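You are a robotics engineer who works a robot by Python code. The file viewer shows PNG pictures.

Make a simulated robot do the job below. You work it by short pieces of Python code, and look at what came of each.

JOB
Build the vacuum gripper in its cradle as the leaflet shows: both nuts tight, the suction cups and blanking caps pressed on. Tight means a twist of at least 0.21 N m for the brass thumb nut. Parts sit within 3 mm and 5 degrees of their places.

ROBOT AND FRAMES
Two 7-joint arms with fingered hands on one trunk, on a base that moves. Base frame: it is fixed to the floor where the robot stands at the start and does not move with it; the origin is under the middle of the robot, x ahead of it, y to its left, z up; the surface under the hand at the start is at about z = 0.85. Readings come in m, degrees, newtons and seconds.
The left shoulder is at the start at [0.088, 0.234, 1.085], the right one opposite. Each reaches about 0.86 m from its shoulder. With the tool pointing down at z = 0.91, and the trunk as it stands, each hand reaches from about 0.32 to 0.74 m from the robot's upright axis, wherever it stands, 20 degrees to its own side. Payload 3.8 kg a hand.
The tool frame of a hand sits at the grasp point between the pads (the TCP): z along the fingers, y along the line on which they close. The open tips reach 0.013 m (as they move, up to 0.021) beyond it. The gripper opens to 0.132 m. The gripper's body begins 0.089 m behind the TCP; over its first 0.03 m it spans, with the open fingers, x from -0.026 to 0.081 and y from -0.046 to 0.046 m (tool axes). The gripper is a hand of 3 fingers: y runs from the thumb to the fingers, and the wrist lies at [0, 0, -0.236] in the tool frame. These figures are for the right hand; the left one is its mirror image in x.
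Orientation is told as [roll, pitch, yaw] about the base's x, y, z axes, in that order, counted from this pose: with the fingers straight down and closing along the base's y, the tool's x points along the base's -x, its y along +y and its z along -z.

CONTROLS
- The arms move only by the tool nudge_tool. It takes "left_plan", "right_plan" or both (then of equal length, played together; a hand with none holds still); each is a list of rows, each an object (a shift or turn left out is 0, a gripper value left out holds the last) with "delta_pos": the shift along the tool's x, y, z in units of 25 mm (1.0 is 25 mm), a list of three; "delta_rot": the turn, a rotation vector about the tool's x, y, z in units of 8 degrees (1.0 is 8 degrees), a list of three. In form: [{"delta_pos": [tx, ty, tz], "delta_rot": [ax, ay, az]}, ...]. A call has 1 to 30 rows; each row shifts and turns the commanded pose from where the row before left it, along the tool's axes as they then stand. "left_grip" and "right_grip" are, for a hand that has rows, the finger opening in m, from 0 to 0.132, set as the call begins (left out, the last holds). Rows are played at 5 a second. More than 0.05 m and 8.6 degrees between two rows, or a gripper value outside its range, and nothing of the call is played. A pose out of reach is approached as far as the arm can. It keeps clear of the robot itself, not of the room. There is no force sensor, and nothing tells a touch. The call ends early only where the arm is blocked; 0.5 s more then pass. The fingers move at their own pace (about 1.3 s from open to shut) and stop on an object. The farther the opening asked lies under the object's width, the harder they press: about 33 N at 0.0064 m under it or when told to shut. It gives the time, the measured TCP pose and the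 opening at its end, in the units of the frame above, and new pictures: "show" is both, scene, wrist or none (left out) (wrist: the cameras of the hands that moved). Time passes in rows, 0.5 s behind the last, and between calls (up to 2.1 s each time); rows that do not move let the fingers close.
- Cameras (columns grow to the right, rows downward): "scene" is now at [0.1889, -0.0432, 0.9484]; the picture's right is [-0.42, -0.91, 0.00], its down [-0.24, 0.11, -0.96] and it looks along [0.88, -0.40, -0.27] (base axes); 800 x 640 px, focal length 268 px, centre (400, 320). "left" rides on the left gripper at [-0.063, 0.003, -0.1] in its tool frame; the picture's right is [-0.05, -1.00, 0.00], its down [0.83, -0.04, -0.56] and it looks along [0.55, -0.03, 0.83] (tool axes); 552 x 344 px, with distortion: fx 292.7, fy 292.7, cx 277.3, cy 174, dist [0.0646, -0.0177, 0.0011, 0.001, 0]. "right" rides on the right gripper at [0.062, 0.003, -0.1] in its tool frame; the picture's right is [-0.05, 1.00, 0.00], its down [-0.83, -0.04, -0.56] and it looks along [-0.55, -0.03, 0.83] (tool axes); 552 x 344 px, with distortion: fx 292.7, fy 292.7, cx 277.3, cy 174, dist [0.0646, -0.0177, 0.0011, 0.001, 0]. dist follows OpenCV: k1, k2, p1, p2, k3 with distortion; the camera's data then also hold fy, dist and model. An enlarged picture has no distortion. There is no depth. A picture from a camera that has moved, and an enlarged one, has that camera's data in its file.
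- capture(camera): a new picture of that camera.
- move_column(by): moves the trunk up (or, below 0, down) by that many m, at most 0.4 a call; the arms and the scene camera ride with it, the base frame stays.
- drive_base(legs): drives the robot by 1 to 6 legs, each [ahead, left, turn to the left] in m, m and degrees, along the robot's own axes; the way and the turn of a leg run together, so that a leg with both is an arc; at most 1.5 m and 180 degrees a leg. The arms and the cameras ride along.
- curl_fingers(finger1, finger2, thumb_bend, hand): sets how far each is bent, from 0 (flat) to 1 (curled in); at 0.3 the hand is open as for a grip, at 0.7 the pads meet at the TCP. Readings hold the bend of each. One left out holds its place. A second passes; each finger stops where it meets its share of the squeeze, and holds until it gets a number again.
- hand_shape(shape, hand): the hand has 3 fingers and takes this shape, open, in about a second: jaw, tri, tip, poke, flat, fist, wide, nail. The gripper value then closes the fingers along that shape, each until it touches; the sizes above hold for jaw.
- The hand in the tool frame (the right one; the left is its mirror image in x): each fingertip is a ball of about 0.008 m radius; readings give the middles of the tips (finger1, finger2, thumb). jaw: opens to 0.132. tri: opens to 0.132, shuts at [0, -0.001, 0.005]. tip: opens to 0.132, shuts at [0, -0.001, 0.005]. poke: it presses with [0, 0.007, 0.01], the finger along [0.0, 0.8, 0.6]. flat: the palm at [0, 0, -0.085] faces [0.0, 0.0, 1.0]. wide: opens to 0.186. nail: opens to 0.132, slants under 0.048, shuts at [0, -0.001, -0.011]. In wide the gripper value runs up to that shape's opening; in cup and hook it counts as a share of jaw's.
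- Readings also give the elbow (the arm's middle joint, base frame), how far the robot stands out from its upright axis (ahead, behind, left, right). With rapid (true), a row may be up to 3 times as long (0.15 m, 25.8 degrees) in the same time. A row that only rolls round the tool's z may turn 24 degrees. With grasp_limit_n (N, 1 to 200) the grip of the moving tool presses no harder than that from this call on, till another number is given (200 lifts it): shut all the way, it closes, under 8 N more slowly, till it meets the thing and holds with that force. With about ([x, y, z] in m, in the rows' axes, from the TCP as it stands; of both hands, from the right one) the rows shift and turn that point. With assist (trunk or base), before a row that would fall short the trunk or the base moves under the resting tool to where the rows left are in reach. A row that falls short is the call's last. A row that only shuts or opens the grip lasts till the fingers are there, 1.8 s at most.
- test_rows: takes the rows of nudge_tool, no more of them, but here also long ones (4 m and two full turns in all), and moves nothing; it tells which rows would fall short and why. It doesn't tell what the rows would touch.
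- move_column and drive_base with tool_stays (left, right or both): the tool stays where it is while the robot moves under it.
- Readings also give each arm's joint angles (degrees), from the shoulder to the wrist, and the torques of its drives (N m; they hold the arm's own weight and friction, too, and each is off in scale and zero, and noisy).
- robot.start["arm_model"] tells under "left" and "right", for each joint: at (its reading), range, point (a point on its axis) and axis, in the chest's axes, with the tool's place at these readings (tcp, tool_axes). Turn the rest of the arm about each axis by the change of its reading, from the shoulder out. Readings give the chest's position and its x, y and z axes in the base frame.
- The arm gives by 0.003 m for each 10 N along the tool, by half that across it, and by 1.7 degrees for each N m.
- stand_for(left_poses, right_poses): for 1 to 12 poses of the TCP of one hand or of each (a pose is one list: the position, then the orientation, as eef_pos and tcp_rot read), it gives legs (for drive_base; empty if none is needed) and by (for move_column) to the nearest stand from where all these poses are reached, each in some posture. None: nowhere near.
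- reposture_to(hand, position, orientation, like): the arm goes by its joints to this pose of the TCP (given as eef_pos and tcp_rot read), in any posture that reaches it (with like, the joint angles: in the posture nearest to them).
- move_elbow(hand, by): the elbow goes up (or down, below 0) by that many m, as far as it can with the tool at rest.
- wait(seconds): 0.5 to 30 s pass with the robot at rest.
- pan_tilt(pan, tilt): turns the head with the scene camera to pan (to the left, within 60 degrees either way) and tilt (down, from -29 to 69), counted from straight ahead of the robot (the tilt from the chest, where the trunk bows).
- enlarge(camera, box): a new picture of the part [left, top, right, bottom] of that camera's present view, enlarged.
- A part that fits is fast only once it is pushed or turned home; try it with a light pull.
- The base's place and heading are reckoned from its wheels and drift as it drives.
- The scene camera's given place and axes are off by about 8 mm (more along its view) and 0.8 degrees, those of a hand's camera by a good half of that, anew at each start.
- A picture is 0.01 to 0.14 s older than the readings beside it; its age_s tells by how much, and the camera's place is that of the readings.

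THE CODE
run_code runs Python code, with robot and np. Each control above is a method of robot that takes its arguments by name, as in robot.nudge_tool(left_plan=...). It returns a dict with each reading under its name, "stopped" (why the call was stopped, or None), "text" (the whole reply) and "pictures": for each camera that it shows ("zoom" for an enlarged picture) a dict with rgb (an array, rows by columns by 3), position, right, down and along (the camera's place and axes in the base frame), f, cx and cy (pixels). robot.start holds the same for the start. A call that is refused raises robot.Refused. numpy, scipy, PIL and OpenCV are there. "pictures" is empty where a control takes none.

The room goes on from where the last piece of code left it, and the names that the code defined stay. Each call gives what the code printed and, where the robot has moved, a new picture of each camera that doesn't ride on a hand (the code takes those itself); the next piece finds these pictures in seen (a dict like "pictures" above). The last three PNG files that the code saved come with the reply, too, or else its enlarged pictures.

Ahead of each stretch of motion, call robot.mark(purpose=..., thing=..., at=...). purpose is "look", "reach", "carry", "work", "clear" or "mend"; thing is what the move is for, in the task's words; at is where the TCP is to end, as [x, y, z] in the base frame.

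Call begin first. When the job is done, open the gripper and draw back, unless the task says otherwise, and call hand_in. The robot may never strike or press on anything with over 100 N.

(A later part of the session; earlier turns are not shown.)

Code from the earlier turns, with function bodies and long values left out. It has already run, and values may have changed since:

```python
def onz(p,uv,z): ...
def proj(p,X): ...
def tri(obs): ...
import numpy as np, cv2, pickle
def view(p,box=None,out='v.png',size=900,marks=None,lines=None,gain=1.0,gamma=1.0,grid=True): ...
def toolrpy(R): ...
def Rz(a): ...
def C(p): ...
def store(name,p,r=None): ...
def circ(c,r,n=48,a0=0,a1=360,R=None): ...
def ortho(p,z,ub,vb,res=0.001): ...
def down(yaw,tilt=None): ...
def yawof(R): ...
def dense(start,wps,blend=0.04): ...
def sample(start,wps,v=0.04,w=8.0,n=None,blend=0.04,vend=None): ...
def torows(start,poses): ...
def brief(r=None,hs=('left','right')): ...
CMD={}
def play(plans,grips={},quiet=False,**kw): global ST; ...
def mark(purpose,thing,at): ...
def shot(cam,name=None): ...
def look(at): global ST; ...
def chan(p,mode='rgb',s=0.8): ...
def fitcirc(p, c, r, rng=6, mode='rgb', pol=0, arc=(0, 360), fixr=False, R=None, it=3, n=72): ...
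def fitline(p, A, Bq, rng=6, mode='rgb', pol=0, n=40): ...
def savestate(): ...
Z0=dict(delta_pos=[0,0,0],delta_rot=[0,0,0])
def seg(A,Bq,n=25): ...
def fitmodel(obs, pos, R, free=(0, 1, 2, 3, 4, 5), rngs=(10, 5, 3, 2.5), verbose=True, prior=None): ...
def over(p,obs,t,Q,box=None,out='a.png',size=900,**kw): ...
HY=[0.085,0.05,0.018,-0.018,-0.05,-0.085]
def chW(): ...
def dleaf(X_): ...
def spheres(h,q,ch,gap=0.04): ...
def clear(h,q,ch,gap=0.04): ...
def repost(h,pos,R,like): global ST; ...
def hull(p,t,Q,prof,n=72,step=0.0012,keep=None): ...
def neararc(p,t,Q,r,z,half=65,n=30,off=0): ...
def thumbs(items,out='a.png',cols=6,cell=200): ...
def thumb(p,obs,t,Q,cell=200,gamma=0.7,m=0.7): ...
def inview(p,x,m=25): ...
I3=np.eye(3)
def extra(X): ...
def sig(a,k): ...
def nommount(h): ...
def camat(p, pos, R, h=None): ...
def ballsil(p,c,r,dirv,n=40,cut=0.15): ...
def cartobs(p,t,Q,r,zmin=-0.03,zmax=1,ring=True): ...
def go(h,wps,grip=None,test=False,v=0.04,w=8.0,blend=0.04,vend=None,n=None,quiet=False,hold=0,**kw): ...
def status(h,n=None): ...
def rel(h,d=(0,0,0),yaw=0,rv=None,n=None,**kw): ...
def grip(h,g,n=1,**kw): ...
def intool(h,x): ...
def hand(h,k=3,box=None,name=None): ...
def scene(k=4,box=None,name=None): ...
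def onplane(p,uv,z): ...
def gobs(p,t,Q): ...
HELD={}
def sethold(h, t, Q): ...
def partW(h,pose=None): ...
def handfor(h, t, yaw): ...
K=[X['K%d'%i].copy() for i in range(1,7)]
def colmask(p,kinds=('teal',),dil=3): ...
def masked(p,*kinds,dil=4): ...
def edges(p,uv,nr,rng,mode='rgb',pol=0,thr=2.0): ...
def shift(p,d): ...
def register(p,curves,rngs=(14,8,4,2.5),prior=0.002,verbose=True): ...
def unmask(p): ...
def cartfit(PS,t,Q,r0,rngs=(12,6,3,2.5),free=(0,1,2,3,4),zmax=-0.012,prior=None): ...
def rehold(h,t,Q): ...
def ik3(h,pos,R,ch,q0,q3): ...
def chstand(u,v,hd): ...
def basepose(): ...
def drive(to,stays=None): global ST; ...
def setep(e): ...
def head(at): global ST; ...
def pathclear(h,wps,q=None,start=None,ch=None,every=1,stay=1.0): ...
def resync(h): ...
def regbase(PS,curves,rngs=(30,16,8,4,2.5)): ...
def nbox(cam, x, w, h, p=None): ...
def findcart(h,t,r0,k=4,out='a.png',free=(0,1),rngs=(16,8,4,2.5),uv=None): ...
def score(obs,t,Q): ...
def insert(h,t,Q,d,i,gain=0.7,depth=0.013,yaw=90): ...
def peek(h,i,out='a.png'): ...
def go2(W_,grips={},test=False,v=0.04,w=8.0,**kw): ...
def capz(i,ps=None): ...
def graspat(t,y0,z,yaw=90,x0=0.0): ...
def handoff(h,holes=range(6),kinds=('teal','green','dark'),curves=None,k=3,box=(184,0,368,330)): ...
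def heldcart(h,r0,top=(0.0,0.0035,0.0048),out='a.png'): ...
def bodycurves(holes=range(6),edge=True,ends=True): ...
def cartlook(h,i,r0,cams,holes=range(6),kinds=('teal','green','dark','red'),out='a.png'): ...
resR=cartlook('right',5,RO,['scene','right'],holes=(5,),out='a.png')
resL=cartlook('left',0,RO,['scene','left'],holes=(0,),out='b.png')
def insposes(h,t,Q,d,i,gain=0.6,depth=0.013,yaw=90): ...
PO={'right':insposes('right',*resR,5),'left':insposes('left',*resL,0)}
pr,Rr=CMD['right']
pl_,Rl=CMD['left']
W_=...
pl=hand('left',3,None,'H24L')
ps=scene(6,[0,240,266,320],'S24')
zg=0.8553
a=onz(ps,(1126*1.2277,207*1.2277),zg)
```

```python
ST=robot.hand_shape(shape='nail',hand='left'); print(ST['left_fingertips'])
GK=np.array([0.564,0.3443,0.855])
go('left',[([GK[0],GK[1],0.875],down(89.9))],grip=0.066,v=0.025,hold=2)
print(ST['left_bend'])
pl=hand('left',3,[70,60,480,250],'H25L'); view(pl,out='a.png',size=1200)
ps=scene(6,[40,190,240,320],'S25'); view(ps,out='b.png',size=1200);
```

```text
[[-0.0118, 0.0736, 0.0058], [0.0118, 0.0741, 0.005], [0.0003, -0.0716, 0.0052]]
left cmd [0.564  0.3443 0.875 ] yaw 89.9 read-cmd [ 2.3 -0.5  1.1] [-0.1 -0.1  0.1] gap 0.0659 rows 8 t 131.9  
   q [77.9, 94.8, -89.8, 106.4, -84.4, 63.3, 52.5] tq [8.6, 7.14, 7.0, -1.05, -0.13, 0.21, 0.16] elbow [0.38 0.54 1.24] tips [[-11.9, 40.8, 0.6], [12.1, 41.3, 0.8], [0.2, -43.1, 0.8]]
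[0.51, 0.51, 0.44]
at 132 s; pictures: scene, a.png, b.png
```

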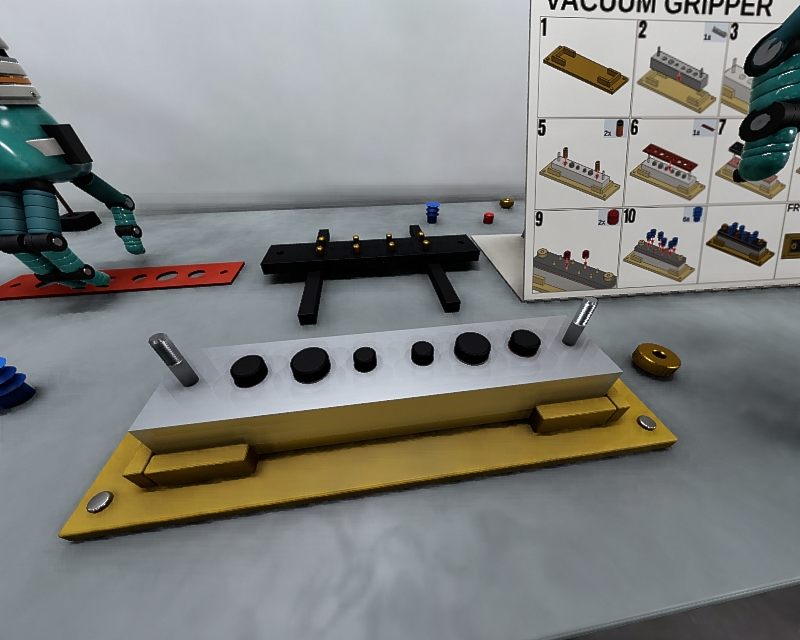

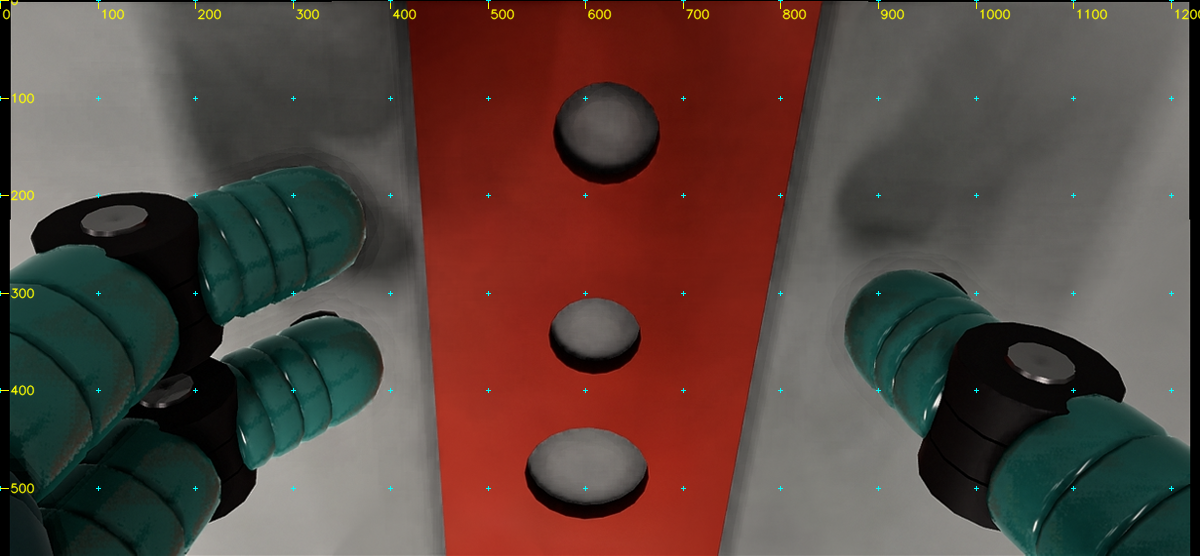

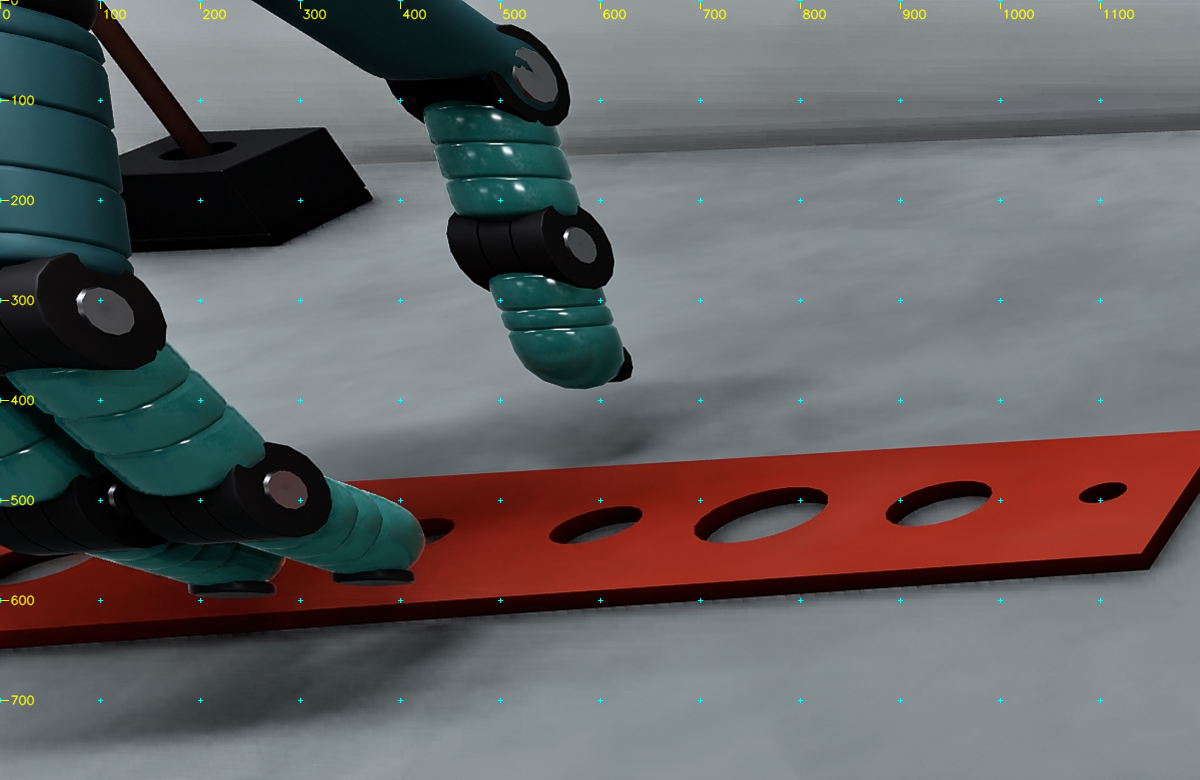

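```python
lib=r'''
GR=[0.0097,0.0117,0.00775,0.00775,0.0117,0.0097]
def gaskobs(p,holes=range(6),studs=True,edges_=True,ends=True,mode='red'):
    o=[(p,circ([0,HY[i],0],GR[i],48),mode) for i in holes]
    if studs: o+=[(p,circ([0,s*0.118,0],0.0045,32),mode) for s in (1,-1)]
    if edges_: o+=[(p,seg([s*0.028,-0.13,0],[s*0.028,0.13,0],110),mode) for s in (1,-1)]
    if ends: o+=[(p,seg([-0.026,s*0.135,0],[0.026,s*0.135,0],25),mode) for s in (1,-1)]
    return o
'''
open('lib27.py','w').write(lib); exec(lib)
pl=masked(hand('left',2,[138,0,414,344]),'teal','dark'); obs=gaskobs(pl)
t,Q=fitmodel(obs,GK,I3,free=(0,1,2,5),rngs=(14,8,4,2.5)); print('in tool',intool('left',t)*1e3); over(pl,obs,t,Q,[0,0,552,688],'a.png',688)
gy=np.degrees(np.arctan2(Q[1,0],Q[0,0])); GK2=t.copy()
tg=np.array([t[0]-0.001,t[1],t[2]+0.004])
go('left',[([tg[0],tg[1],tg[2]+0.008],down(90+gy),0),(tg,down(90+gy))],n=5)
pl=masked(hand('left',2,[138,0,414,344]),'teal','dark'); obs=gaskobs(pl)
t,Q=fitmodel(obs,GK2,Q,free=(0,1,2,3,4,5),rngs=(14,8,4,2.5)); print('in tool',intool('left',t)*1e3)
ps=scene(6,[40,220,173,326]); view(ps,out='b.png',size=1000,gamma=0.8);
```

```text
pose [0.5621 0.344  0.8539] rot [ 0.    0.   -0.18] res [None, 0.7, 0.0, 0.1, 0.1, 0.1, None, 0.3, -0.0, -0.0, None, -0.2] inl 1.0
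in tool [ 0.3269  1.8617 21.0936]
left cmd [0.5611 0.344  0.8579] yaw 89.8 read-cmd [1.4 0.2 2.4] [-0.1  0.   0.2] gap 0.0658 rows 5 t 133.0  
   q [76.3, 93.9, -90.4, 106.5, -85.8, 61.4, 53.5] tq [7.22, 5.73, 5.98, -1.67, -0.04, -0.01, 0.12] elbow [0.38 0.54 1.24] tips [[-11.9, 40.8, 0.6], [12.1, 41.3, 0.8], [0.2, -43.1, 0.8]]
pose [0.5633 0.3438 0.8519] rot [ 0.1   0.15 -0.29] res [None, 0.3, -0.0, 0.0, 0.1, 0.1, None, -0.2, -0.1, 0.1, None, 0.1] inl 1.0
in tool [ 0.1326 -2.1477  5.9803]
at 133 s; pictures: scene, a.png, b.png
```

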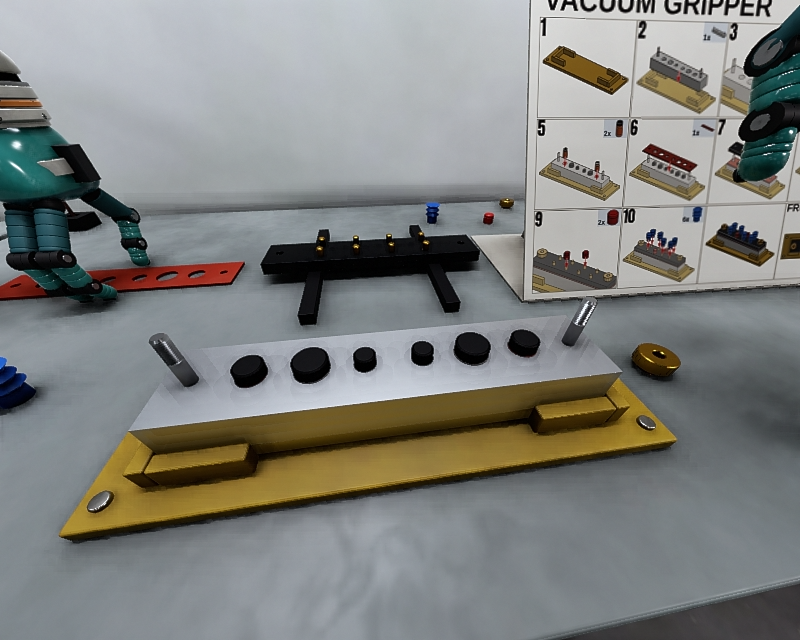

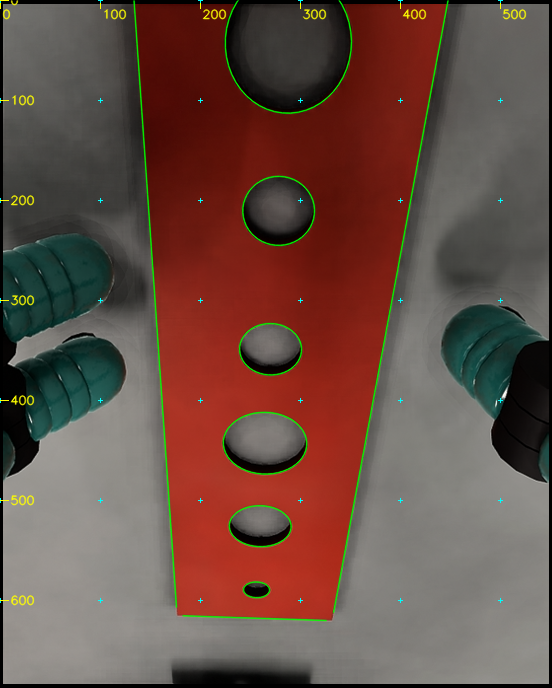

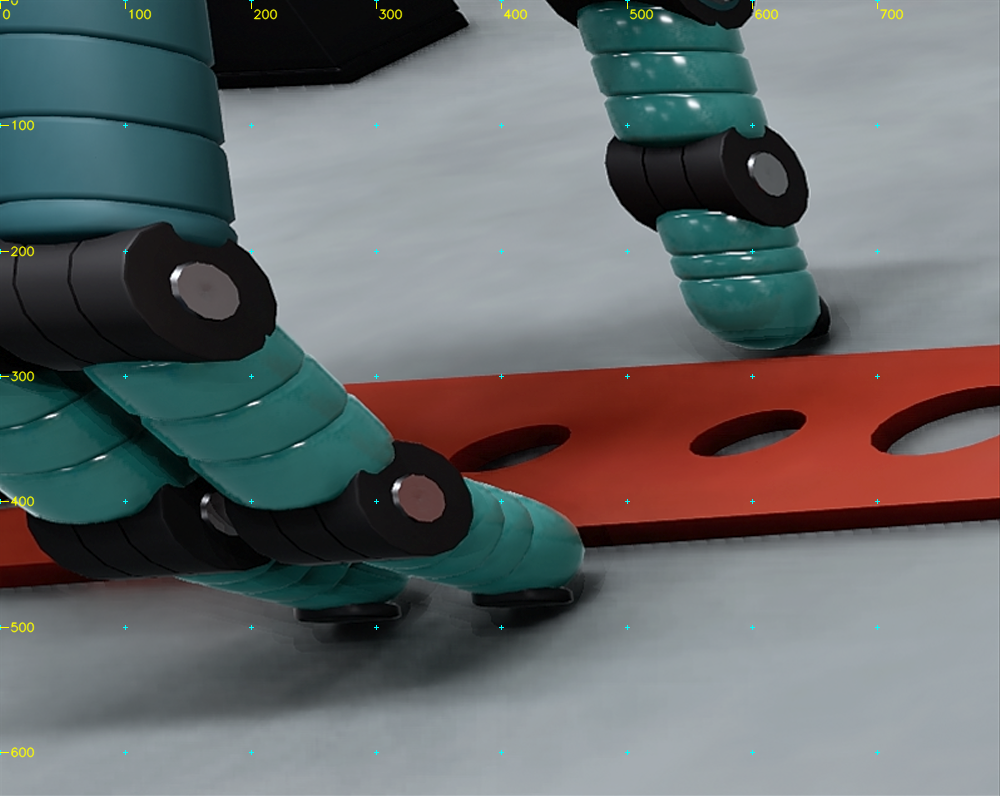

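```python
grip('left',0.0,grasp_limit_n=5)
pl=masked(hand('left',2,[138,0,414,344]),'teal','dark'); obs=gaskobs(pl)
t,Q=fitmodel(obs,t,Q,free=(0,1,2,3,4,5),rngs=(14,8,4,2.5)); print('in tool',intool('left',t)*1e3); over(pl,obs,t,Q,[0,100,552,500],'a.png',900)
ps=scene(6,[40,220,173,326]); view(ps,out='b.png',size=1000,gamma=0.8);
```

```text
left cmd [0.5611 0.344  0.8579] yaw 89.8 read-cmd [ 0.7 -0.6  0.6] [-0.1 -0.1  0.2] gap 0.0555 rows None t 133.7  
   q [76.2, 93.8, -90.4, 106.5, -86.0, 61.1, 53.6] tq [8.26, 6.97, 6.84, -0.83, -0.16, 0.22, 0.19] elbow [0.38 0.54 1.24] tips [[-11.2, 32.6, -8.2], [12.1, 31.6, -9.9], [0.2, -36.0, -8.1]]
pose [0.5634 0.3439 0.854 ] rot [ 0.14  0.11 -0.28] res [None, 0.1, -0.1, -0.0, 0.1, 0.1, None, -0.1, -0.1, 0.1, None, 0.2] inl 1.0
in tool [ 0.1077 -2.2456  3.8612]
at 136 s; pictures: scene, a.png, b.png
```

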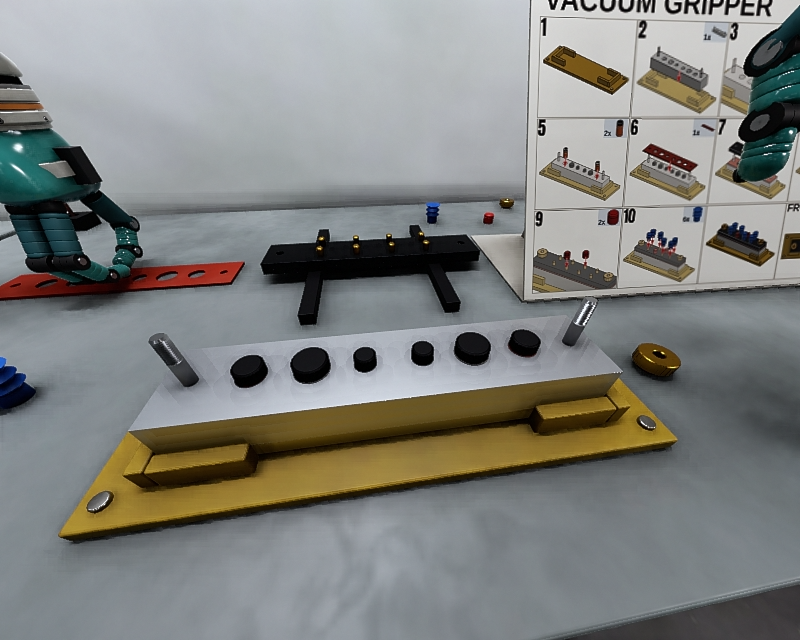

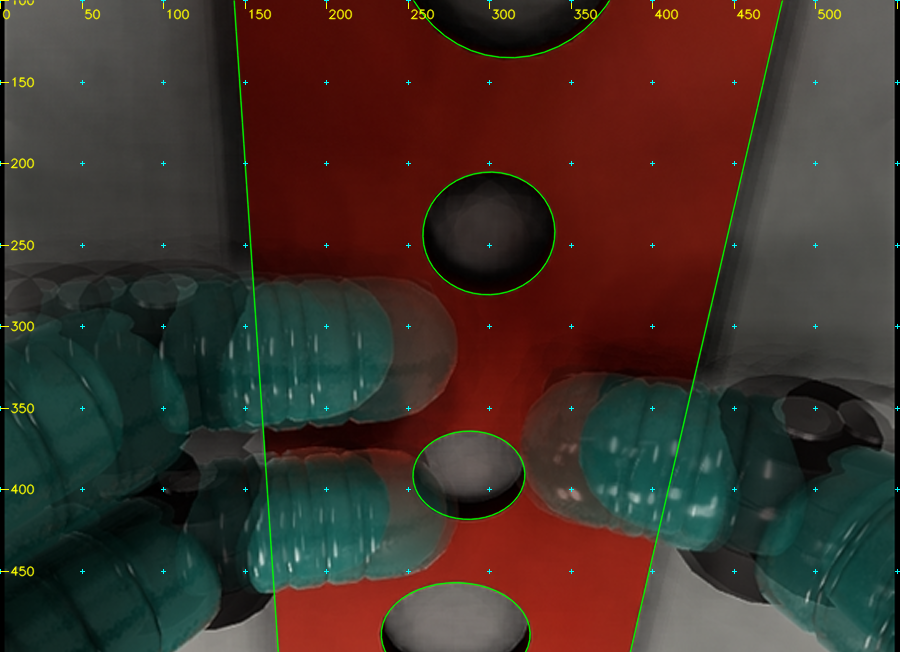

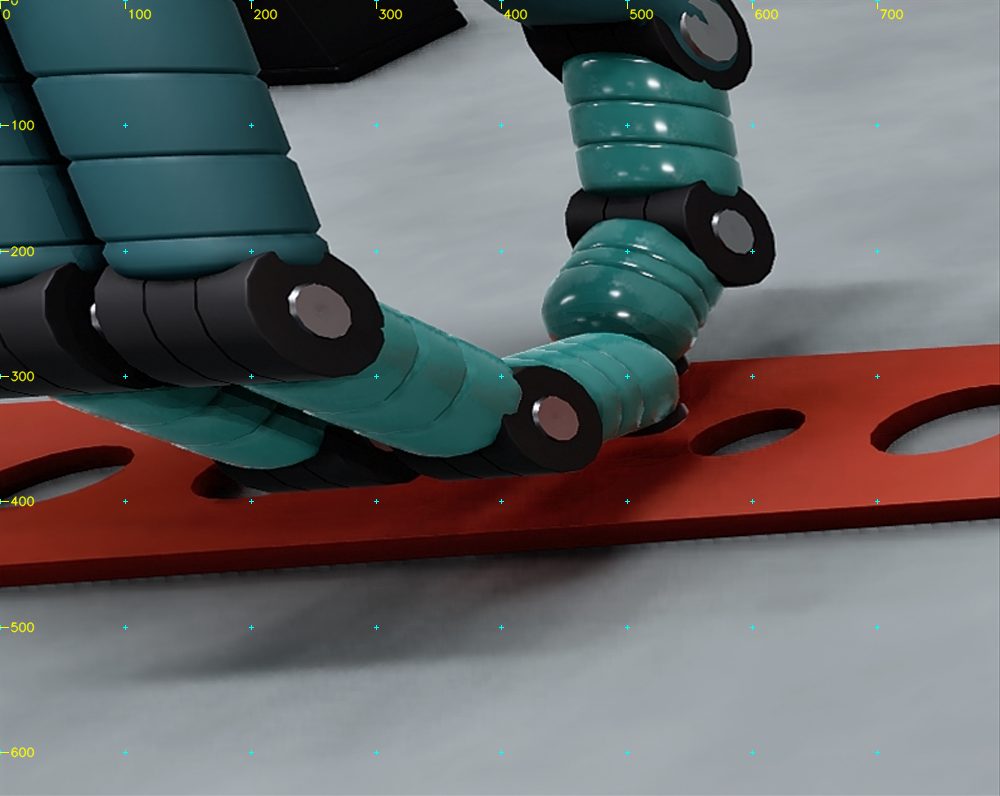

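```python
mark('mend','red gasket',[0.5625,0.344,0.85])
grip('left',0.055,n=5)
print(ST['left_bend'])
pl=masked(hand('left',3,[140,110,420,225]),'teal','dark'); view(pl,out='a.png',size=1100)
ps=scene(6,[40,220,173,326]); view(ps,out='b.png',size=1000,gamma=0.8);
```

```text
left cmd [0.5611 0.344  0.8579] yaw 89.8 read-cmd [ 0.7 -0.6  0.6] [-0.1 -0.1  0.2] gap 0.0543 rows None t 137.1  
   q [76.2, 93.8, -90.4, 106.5, -86.0, 61.1, 53.6] tq [9.3, 6.46, 6.45, -0.82, -0.06, 0.21, 0.15] elbow [0.38 0.54 1.24] tips [[-12.0, 36.5, -7.2], [12.1, 35.7, -6.4], [-0.2, -36.6, -7.1]]
[0.55, 0.56, 0.42]
at 137 s; pictures: scene, a.png, b.png
```

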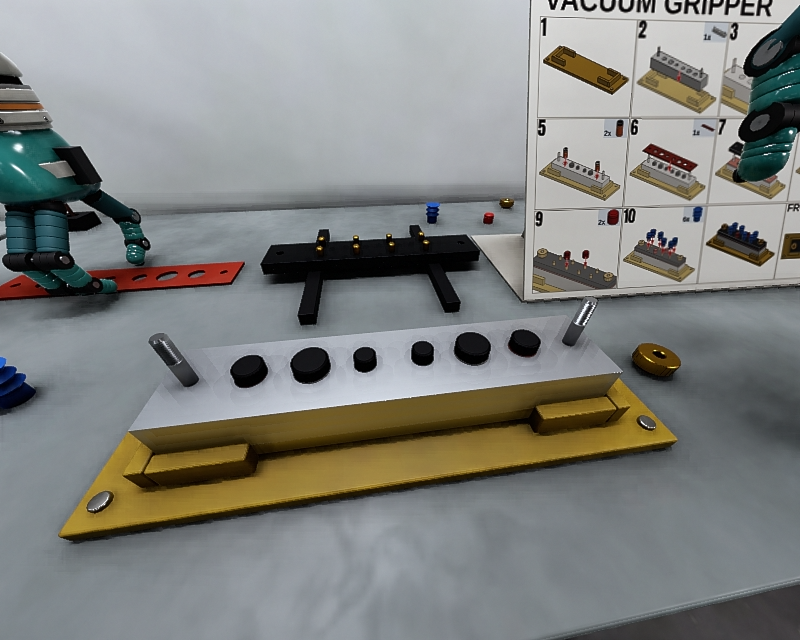

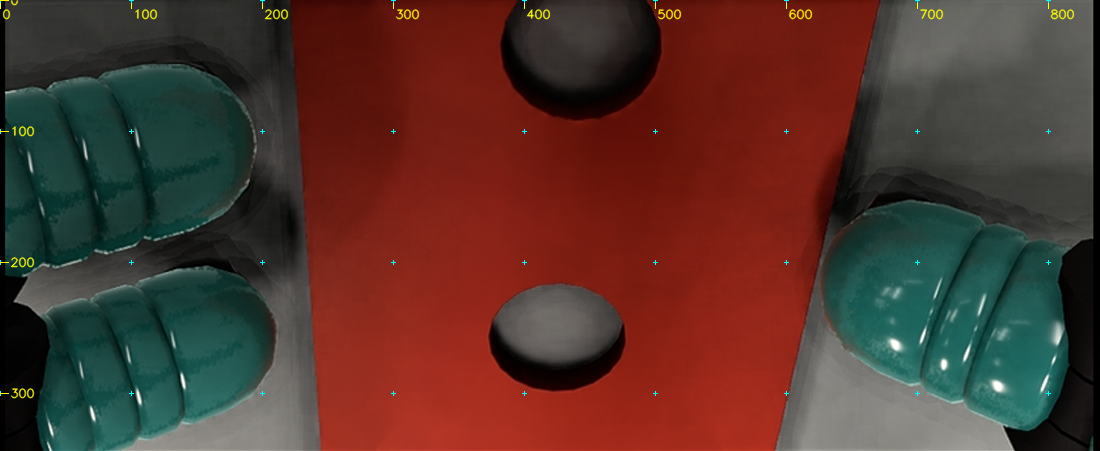

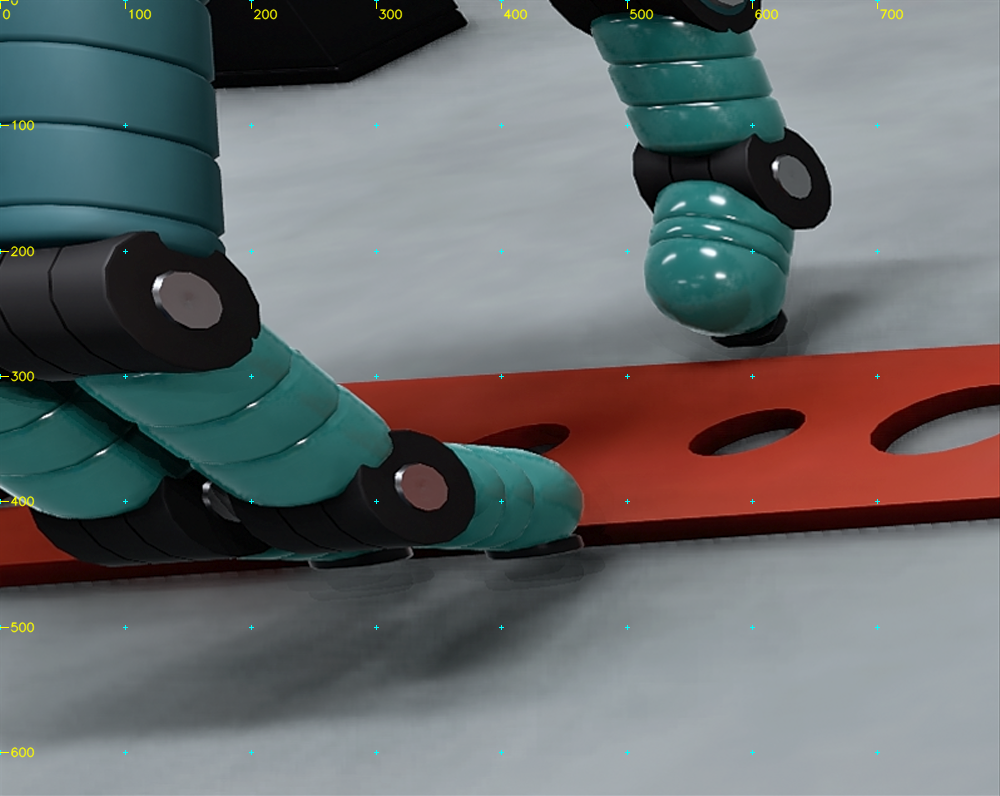

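```python
p0,R0=CMD['left']
poses=[(p0+[0.0019,0,-0.001],R0),(p0+[0.0019,0,-0.0045],R0),(p0+[0.0019,0,-0.0085],R0)]
play({'left':torows(CMD['left'],poses)},quiet=True); CMD['left']=poses[-1]; status('left')
def gasklook(h='left',out='a.png'):
    global gt,gQ
    pl=masked(hand(h,2,[138,0,414,344]),'teal','dark'); obs=gaskobs(pl)
    gt,gQ=fitmodel(obs,gt,gQ,free=(0,1,2,3,4,5),rngs=(20,14,8,4,2.5)); print('in tool',intool(h,gt)*1e3); over(pl,obs,gt,gQ,[0,150,552,520],out,900)
gt,gQ=t-[0,0,0.002],Q; gasklook()
ps=scene(6,[40,220,173,326]); view(ps,out='b.png',size=1000,gamma=0.8);
```

```text
left cmd [0.563  0.344  0.8494] yaw 89.8 read-cmd [-0.4 -0.3  3.2] [-0.1 -0.1  0.2] gap 0.0541 rows None t 138.1  
   q [75.5, 92.9, -90.5, 105.6, -86.2, 60.5, 53.4] tq [6.48, 5.3, 5.17, -0.78, 0.05, 0.15, 0.14] elbow [0.39 0.53 1.23] tips [[-12.0, 36.5, -7.2], [12.0, 35.8, -6.2], [-0.7, -35.7, -8.6]]
pose [0.5636 0.3445 0.8512] rot [ 0.2   0.37 -0.24] res [None, 0.2, 0.0, 0.0, 0.1, -0.0, None, None, -0.0, 0.1, None, 0.3] inl 1.0
in tool [-0.5223 -0.5475 -1.8254]
at 138 s; pictures: scene, a.png, b.png
```

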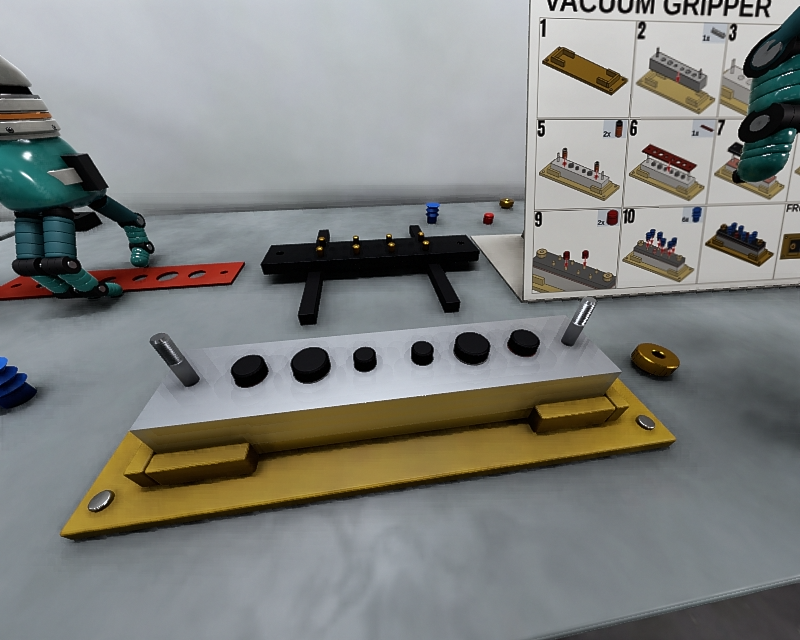

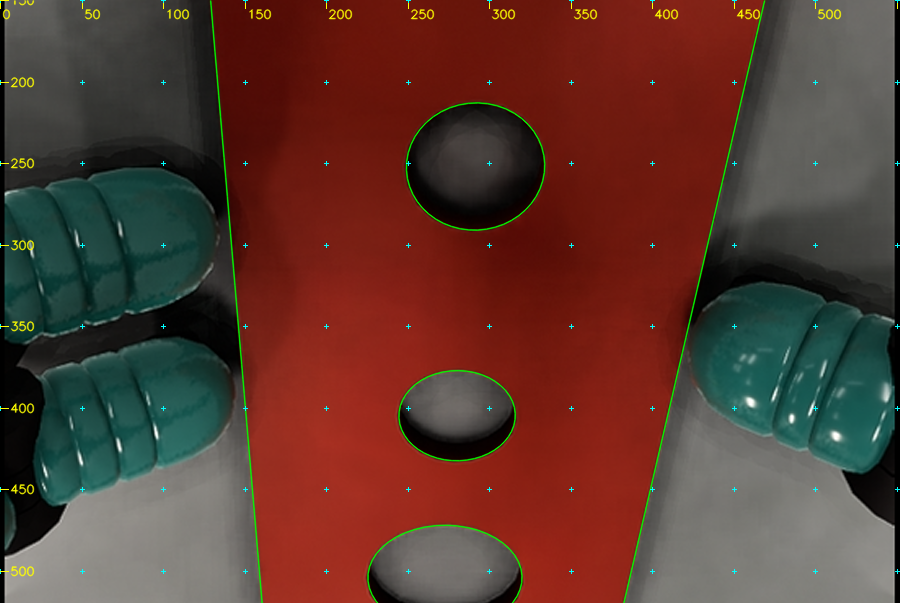

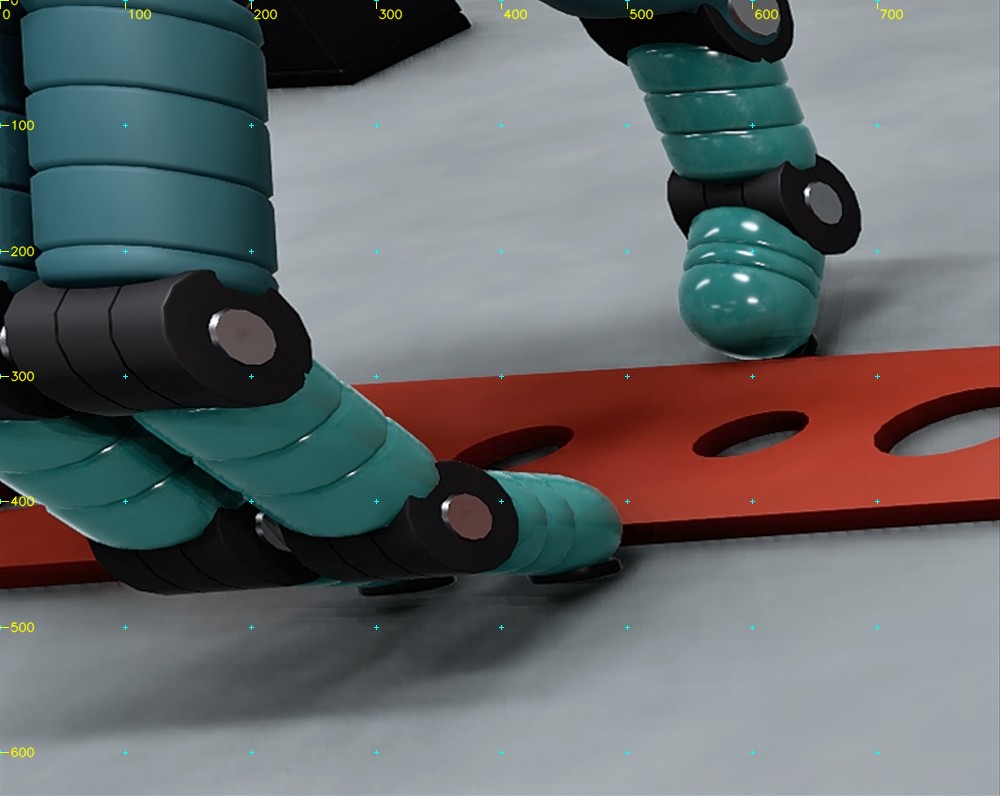

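```python
rel('left',(0,0,-3.5),n=1,grip=0.0,hold=5,grasp_limit_n=8)
print(ST['left_bend'])
gt=gt-[0,0,0.001]; gasklook()
ps=scene(6,[40,220,173,326]); view(ps,out='b.png',size=1000,gamma=0.8);
```

```text
left cmd [0.563  0.344  0.8459] yaw 89.8 read-cmd [ 0.7 -1.1  3.2] [-0.1 -0.3  0.2] gap 0.049 rows 1 t 139.3  
   q [75.2, 92.7, -90.6, 105.6, -86.7, 60.0, 53.8] tq [6.08, 5.14, 4.65, -1.18, 0.08, 0.25, 0.11] elbow [0.39 0.53 1.23] tips [[-11.9, 31.7, -10.7], [12.9, 31.7, -11.1], [0.0, -34.0, -10.4]]
[0.59, 0.59, 0.42]
pose [0.563  0.3448 0.8514] rot [ 0.21  0.48 -0.25] res [None, 0.2, 0.0, 0.0, 0.1, -0.1, None, None, -0.0, 0.0, None, None] inl 1.0
in tool [-0.8711 -0.0001 -5.5137]
at 139 s; pictures: scene, a.png, b.png
```

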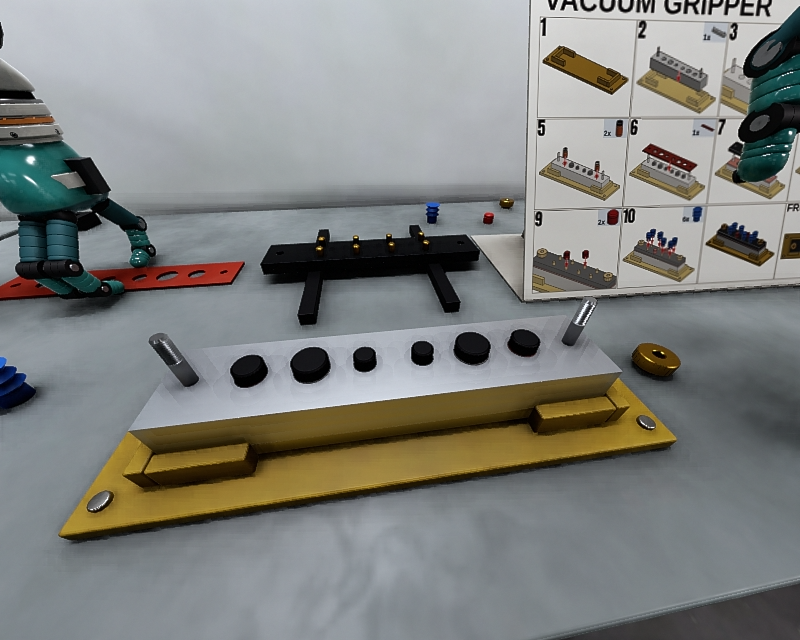

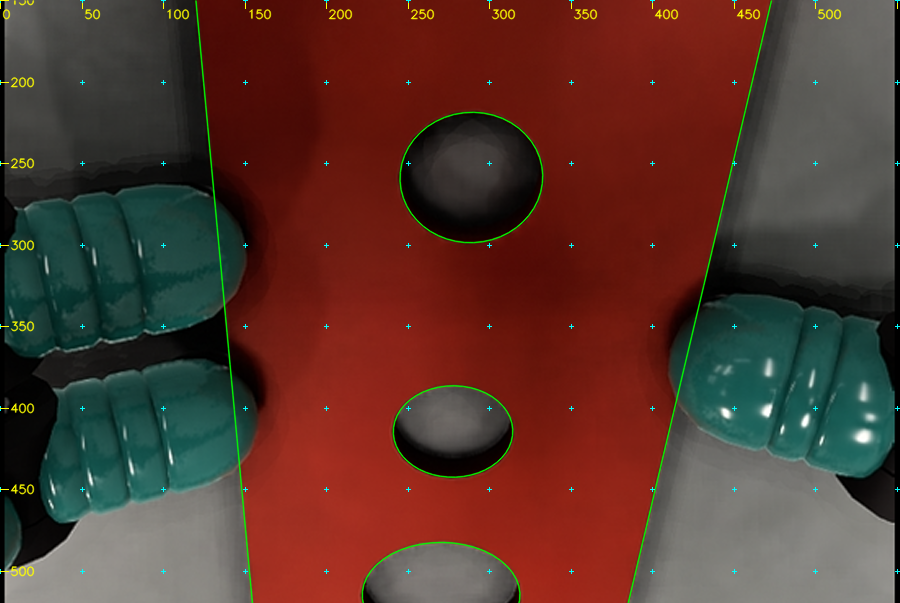

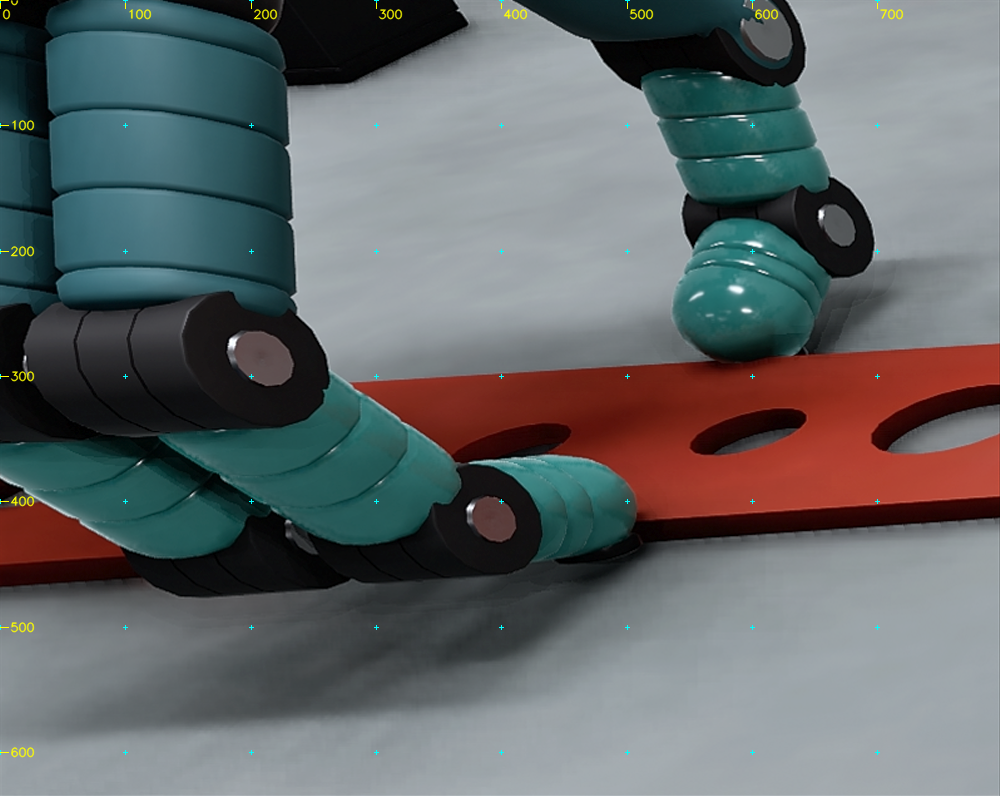

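```python
mark('carry','red gasket',[0.338,0.031,0.899])
p0,R0=CMD['left']; poses=[(p0+[0,0,z*1e-3],R0) for z in (2,5,9,14,20)]
play({'left':torows(CMD['left'],poses)},quiet=True); CMD['left']=poses[-1]; status('left')
gt=gt+[0,0,0.02]; gasklook()
ps=scene(5,[0,200,266,326]); view(ps,out='b.png',size=1300,gamma=0.8);
```

```text
left cmd [0.563  0.344  0.8659] yaw 89.8 read-cmd [ 0.4 -0.2  1.7] [-0.  -0.1  0.2] gap 0.0495 rows None t 140.8  
   q [76.5, 94.3, -89.5, 106.6, -85.4, 62.4, 53.3] tq [9.15, 7.25, 7.02, -0.86, -0.05, 0.33, 0.14] elbow [0.38 0.54 1.24] tips [[-11.9, 31.7, -10.7], [12.2, 31.6, -9.8], [-0.2, -33.1, -9.9]]
pose [0.5633 0.3448 0.8704] rot [ 0.51  1.37 -0.34] res [None, -0.2, -0.1, 0.1, 0.1, 0.1, None, 0.2, -0.1, 0.1, None, None] inl 1.0
in tool [-0.7931 -0.2199 -4.4558]
at 141 s; pictures: scene, a.png, b.png
```

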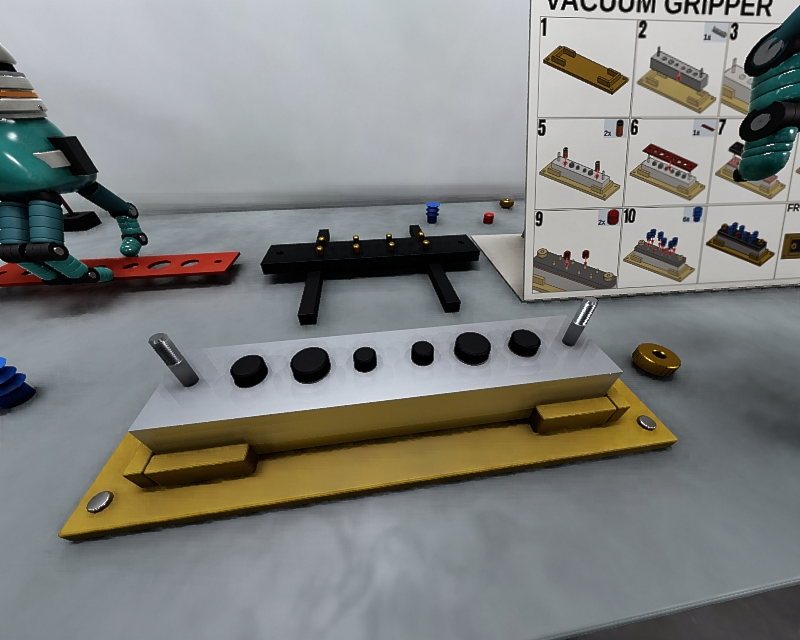

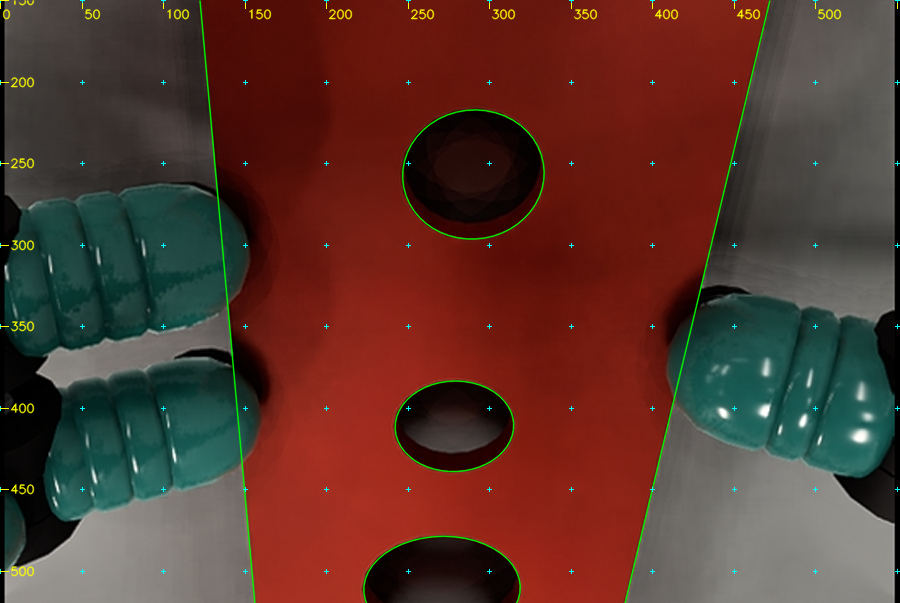

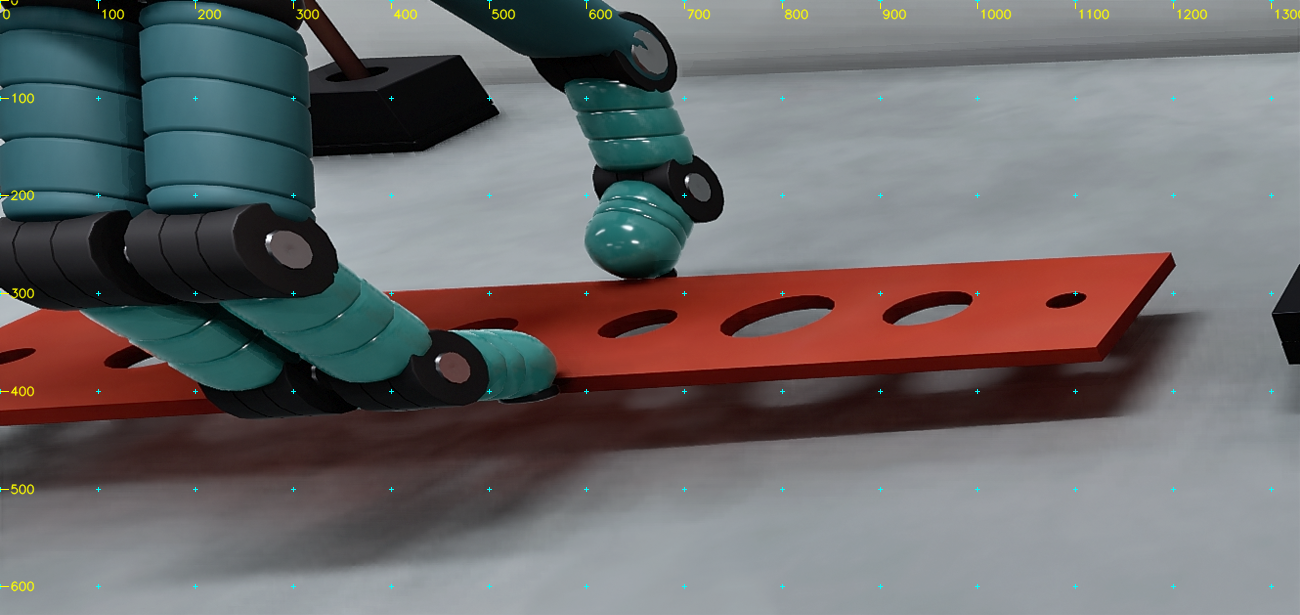

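```python
rehold('left',gt,gQ)
def handforQ(h,t,Q):
    R=Q@HELD[h][1].T; return np.array(t)-R@HELD[h][0],R
KC=(K[0]+K[5])/2; dK=K[0]-K[5]; KQ=Rz(np.degrees(np.arctan2(-dK[0],dK[1]))); print(KC,np.degrees(np.arctan2(-dK[0],dK[1])))
tp,tR=handforQ('left',KC+[0,0,0.0345+0.0035+0.005],KQ); print(tp,toolrpy(tR))
p0,R0=CMD['left']
wps=[(p0+[0,0,0.095],R0,0.04),(tp+[0,0,0.022],tR,0.018),(tp,tR)]
go('left',wps,test=True)
go('left',wps,v=0.022)
ps=scene(3,[100,230,660,450],'S26'); view(ps,out='b.png',size=1400,gamma=0.8)
pr=hand('right',4,[207,150,345,344]); view(pr,out='c.png',size=700,gamma=0.8)
gt,gQ=partW('left'); gasklook()
```

```text
[0.3382 0.0311 0.9007] -0.07827441176410835
[0.338  0.0303 0.9393] [-1.3729  0.5138 90.0699]
15 rows: every row is in reach
left cmd [0.338  0.0303 0.9393] yaw 90.1 read-cmd [ 1.3 -1.3  0.8] [-0.2  0.3 -0.1] gap 0.0495 rows 25 t 146.1  
   q [98.0, 47.7, -82.6, 126.5, -90.0, 79.4, 124.7] tq [13.2, 3.97, 7.57, -0.79, -0.07, 0.09, 0.12] elbow [0.47 0.29 1.23] tips [[-11.9, 31.7, -10.7], [12.2, 31.6, -9.8], [0.4, -32.9, -10.4]]
pose [0.338  0.031  0.9436] rot [-0.06 -0.81 -0.07] res [None, 0.0, 0.2, 0.4, 0.2, 0.2, None, 0.1, -0.1, 0.2, None, None] inl 0.95
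in tool [-0.6636 -0.0841 -4.3884]
at 146 s; pictures: scene, b.png, c.png, a.png
```

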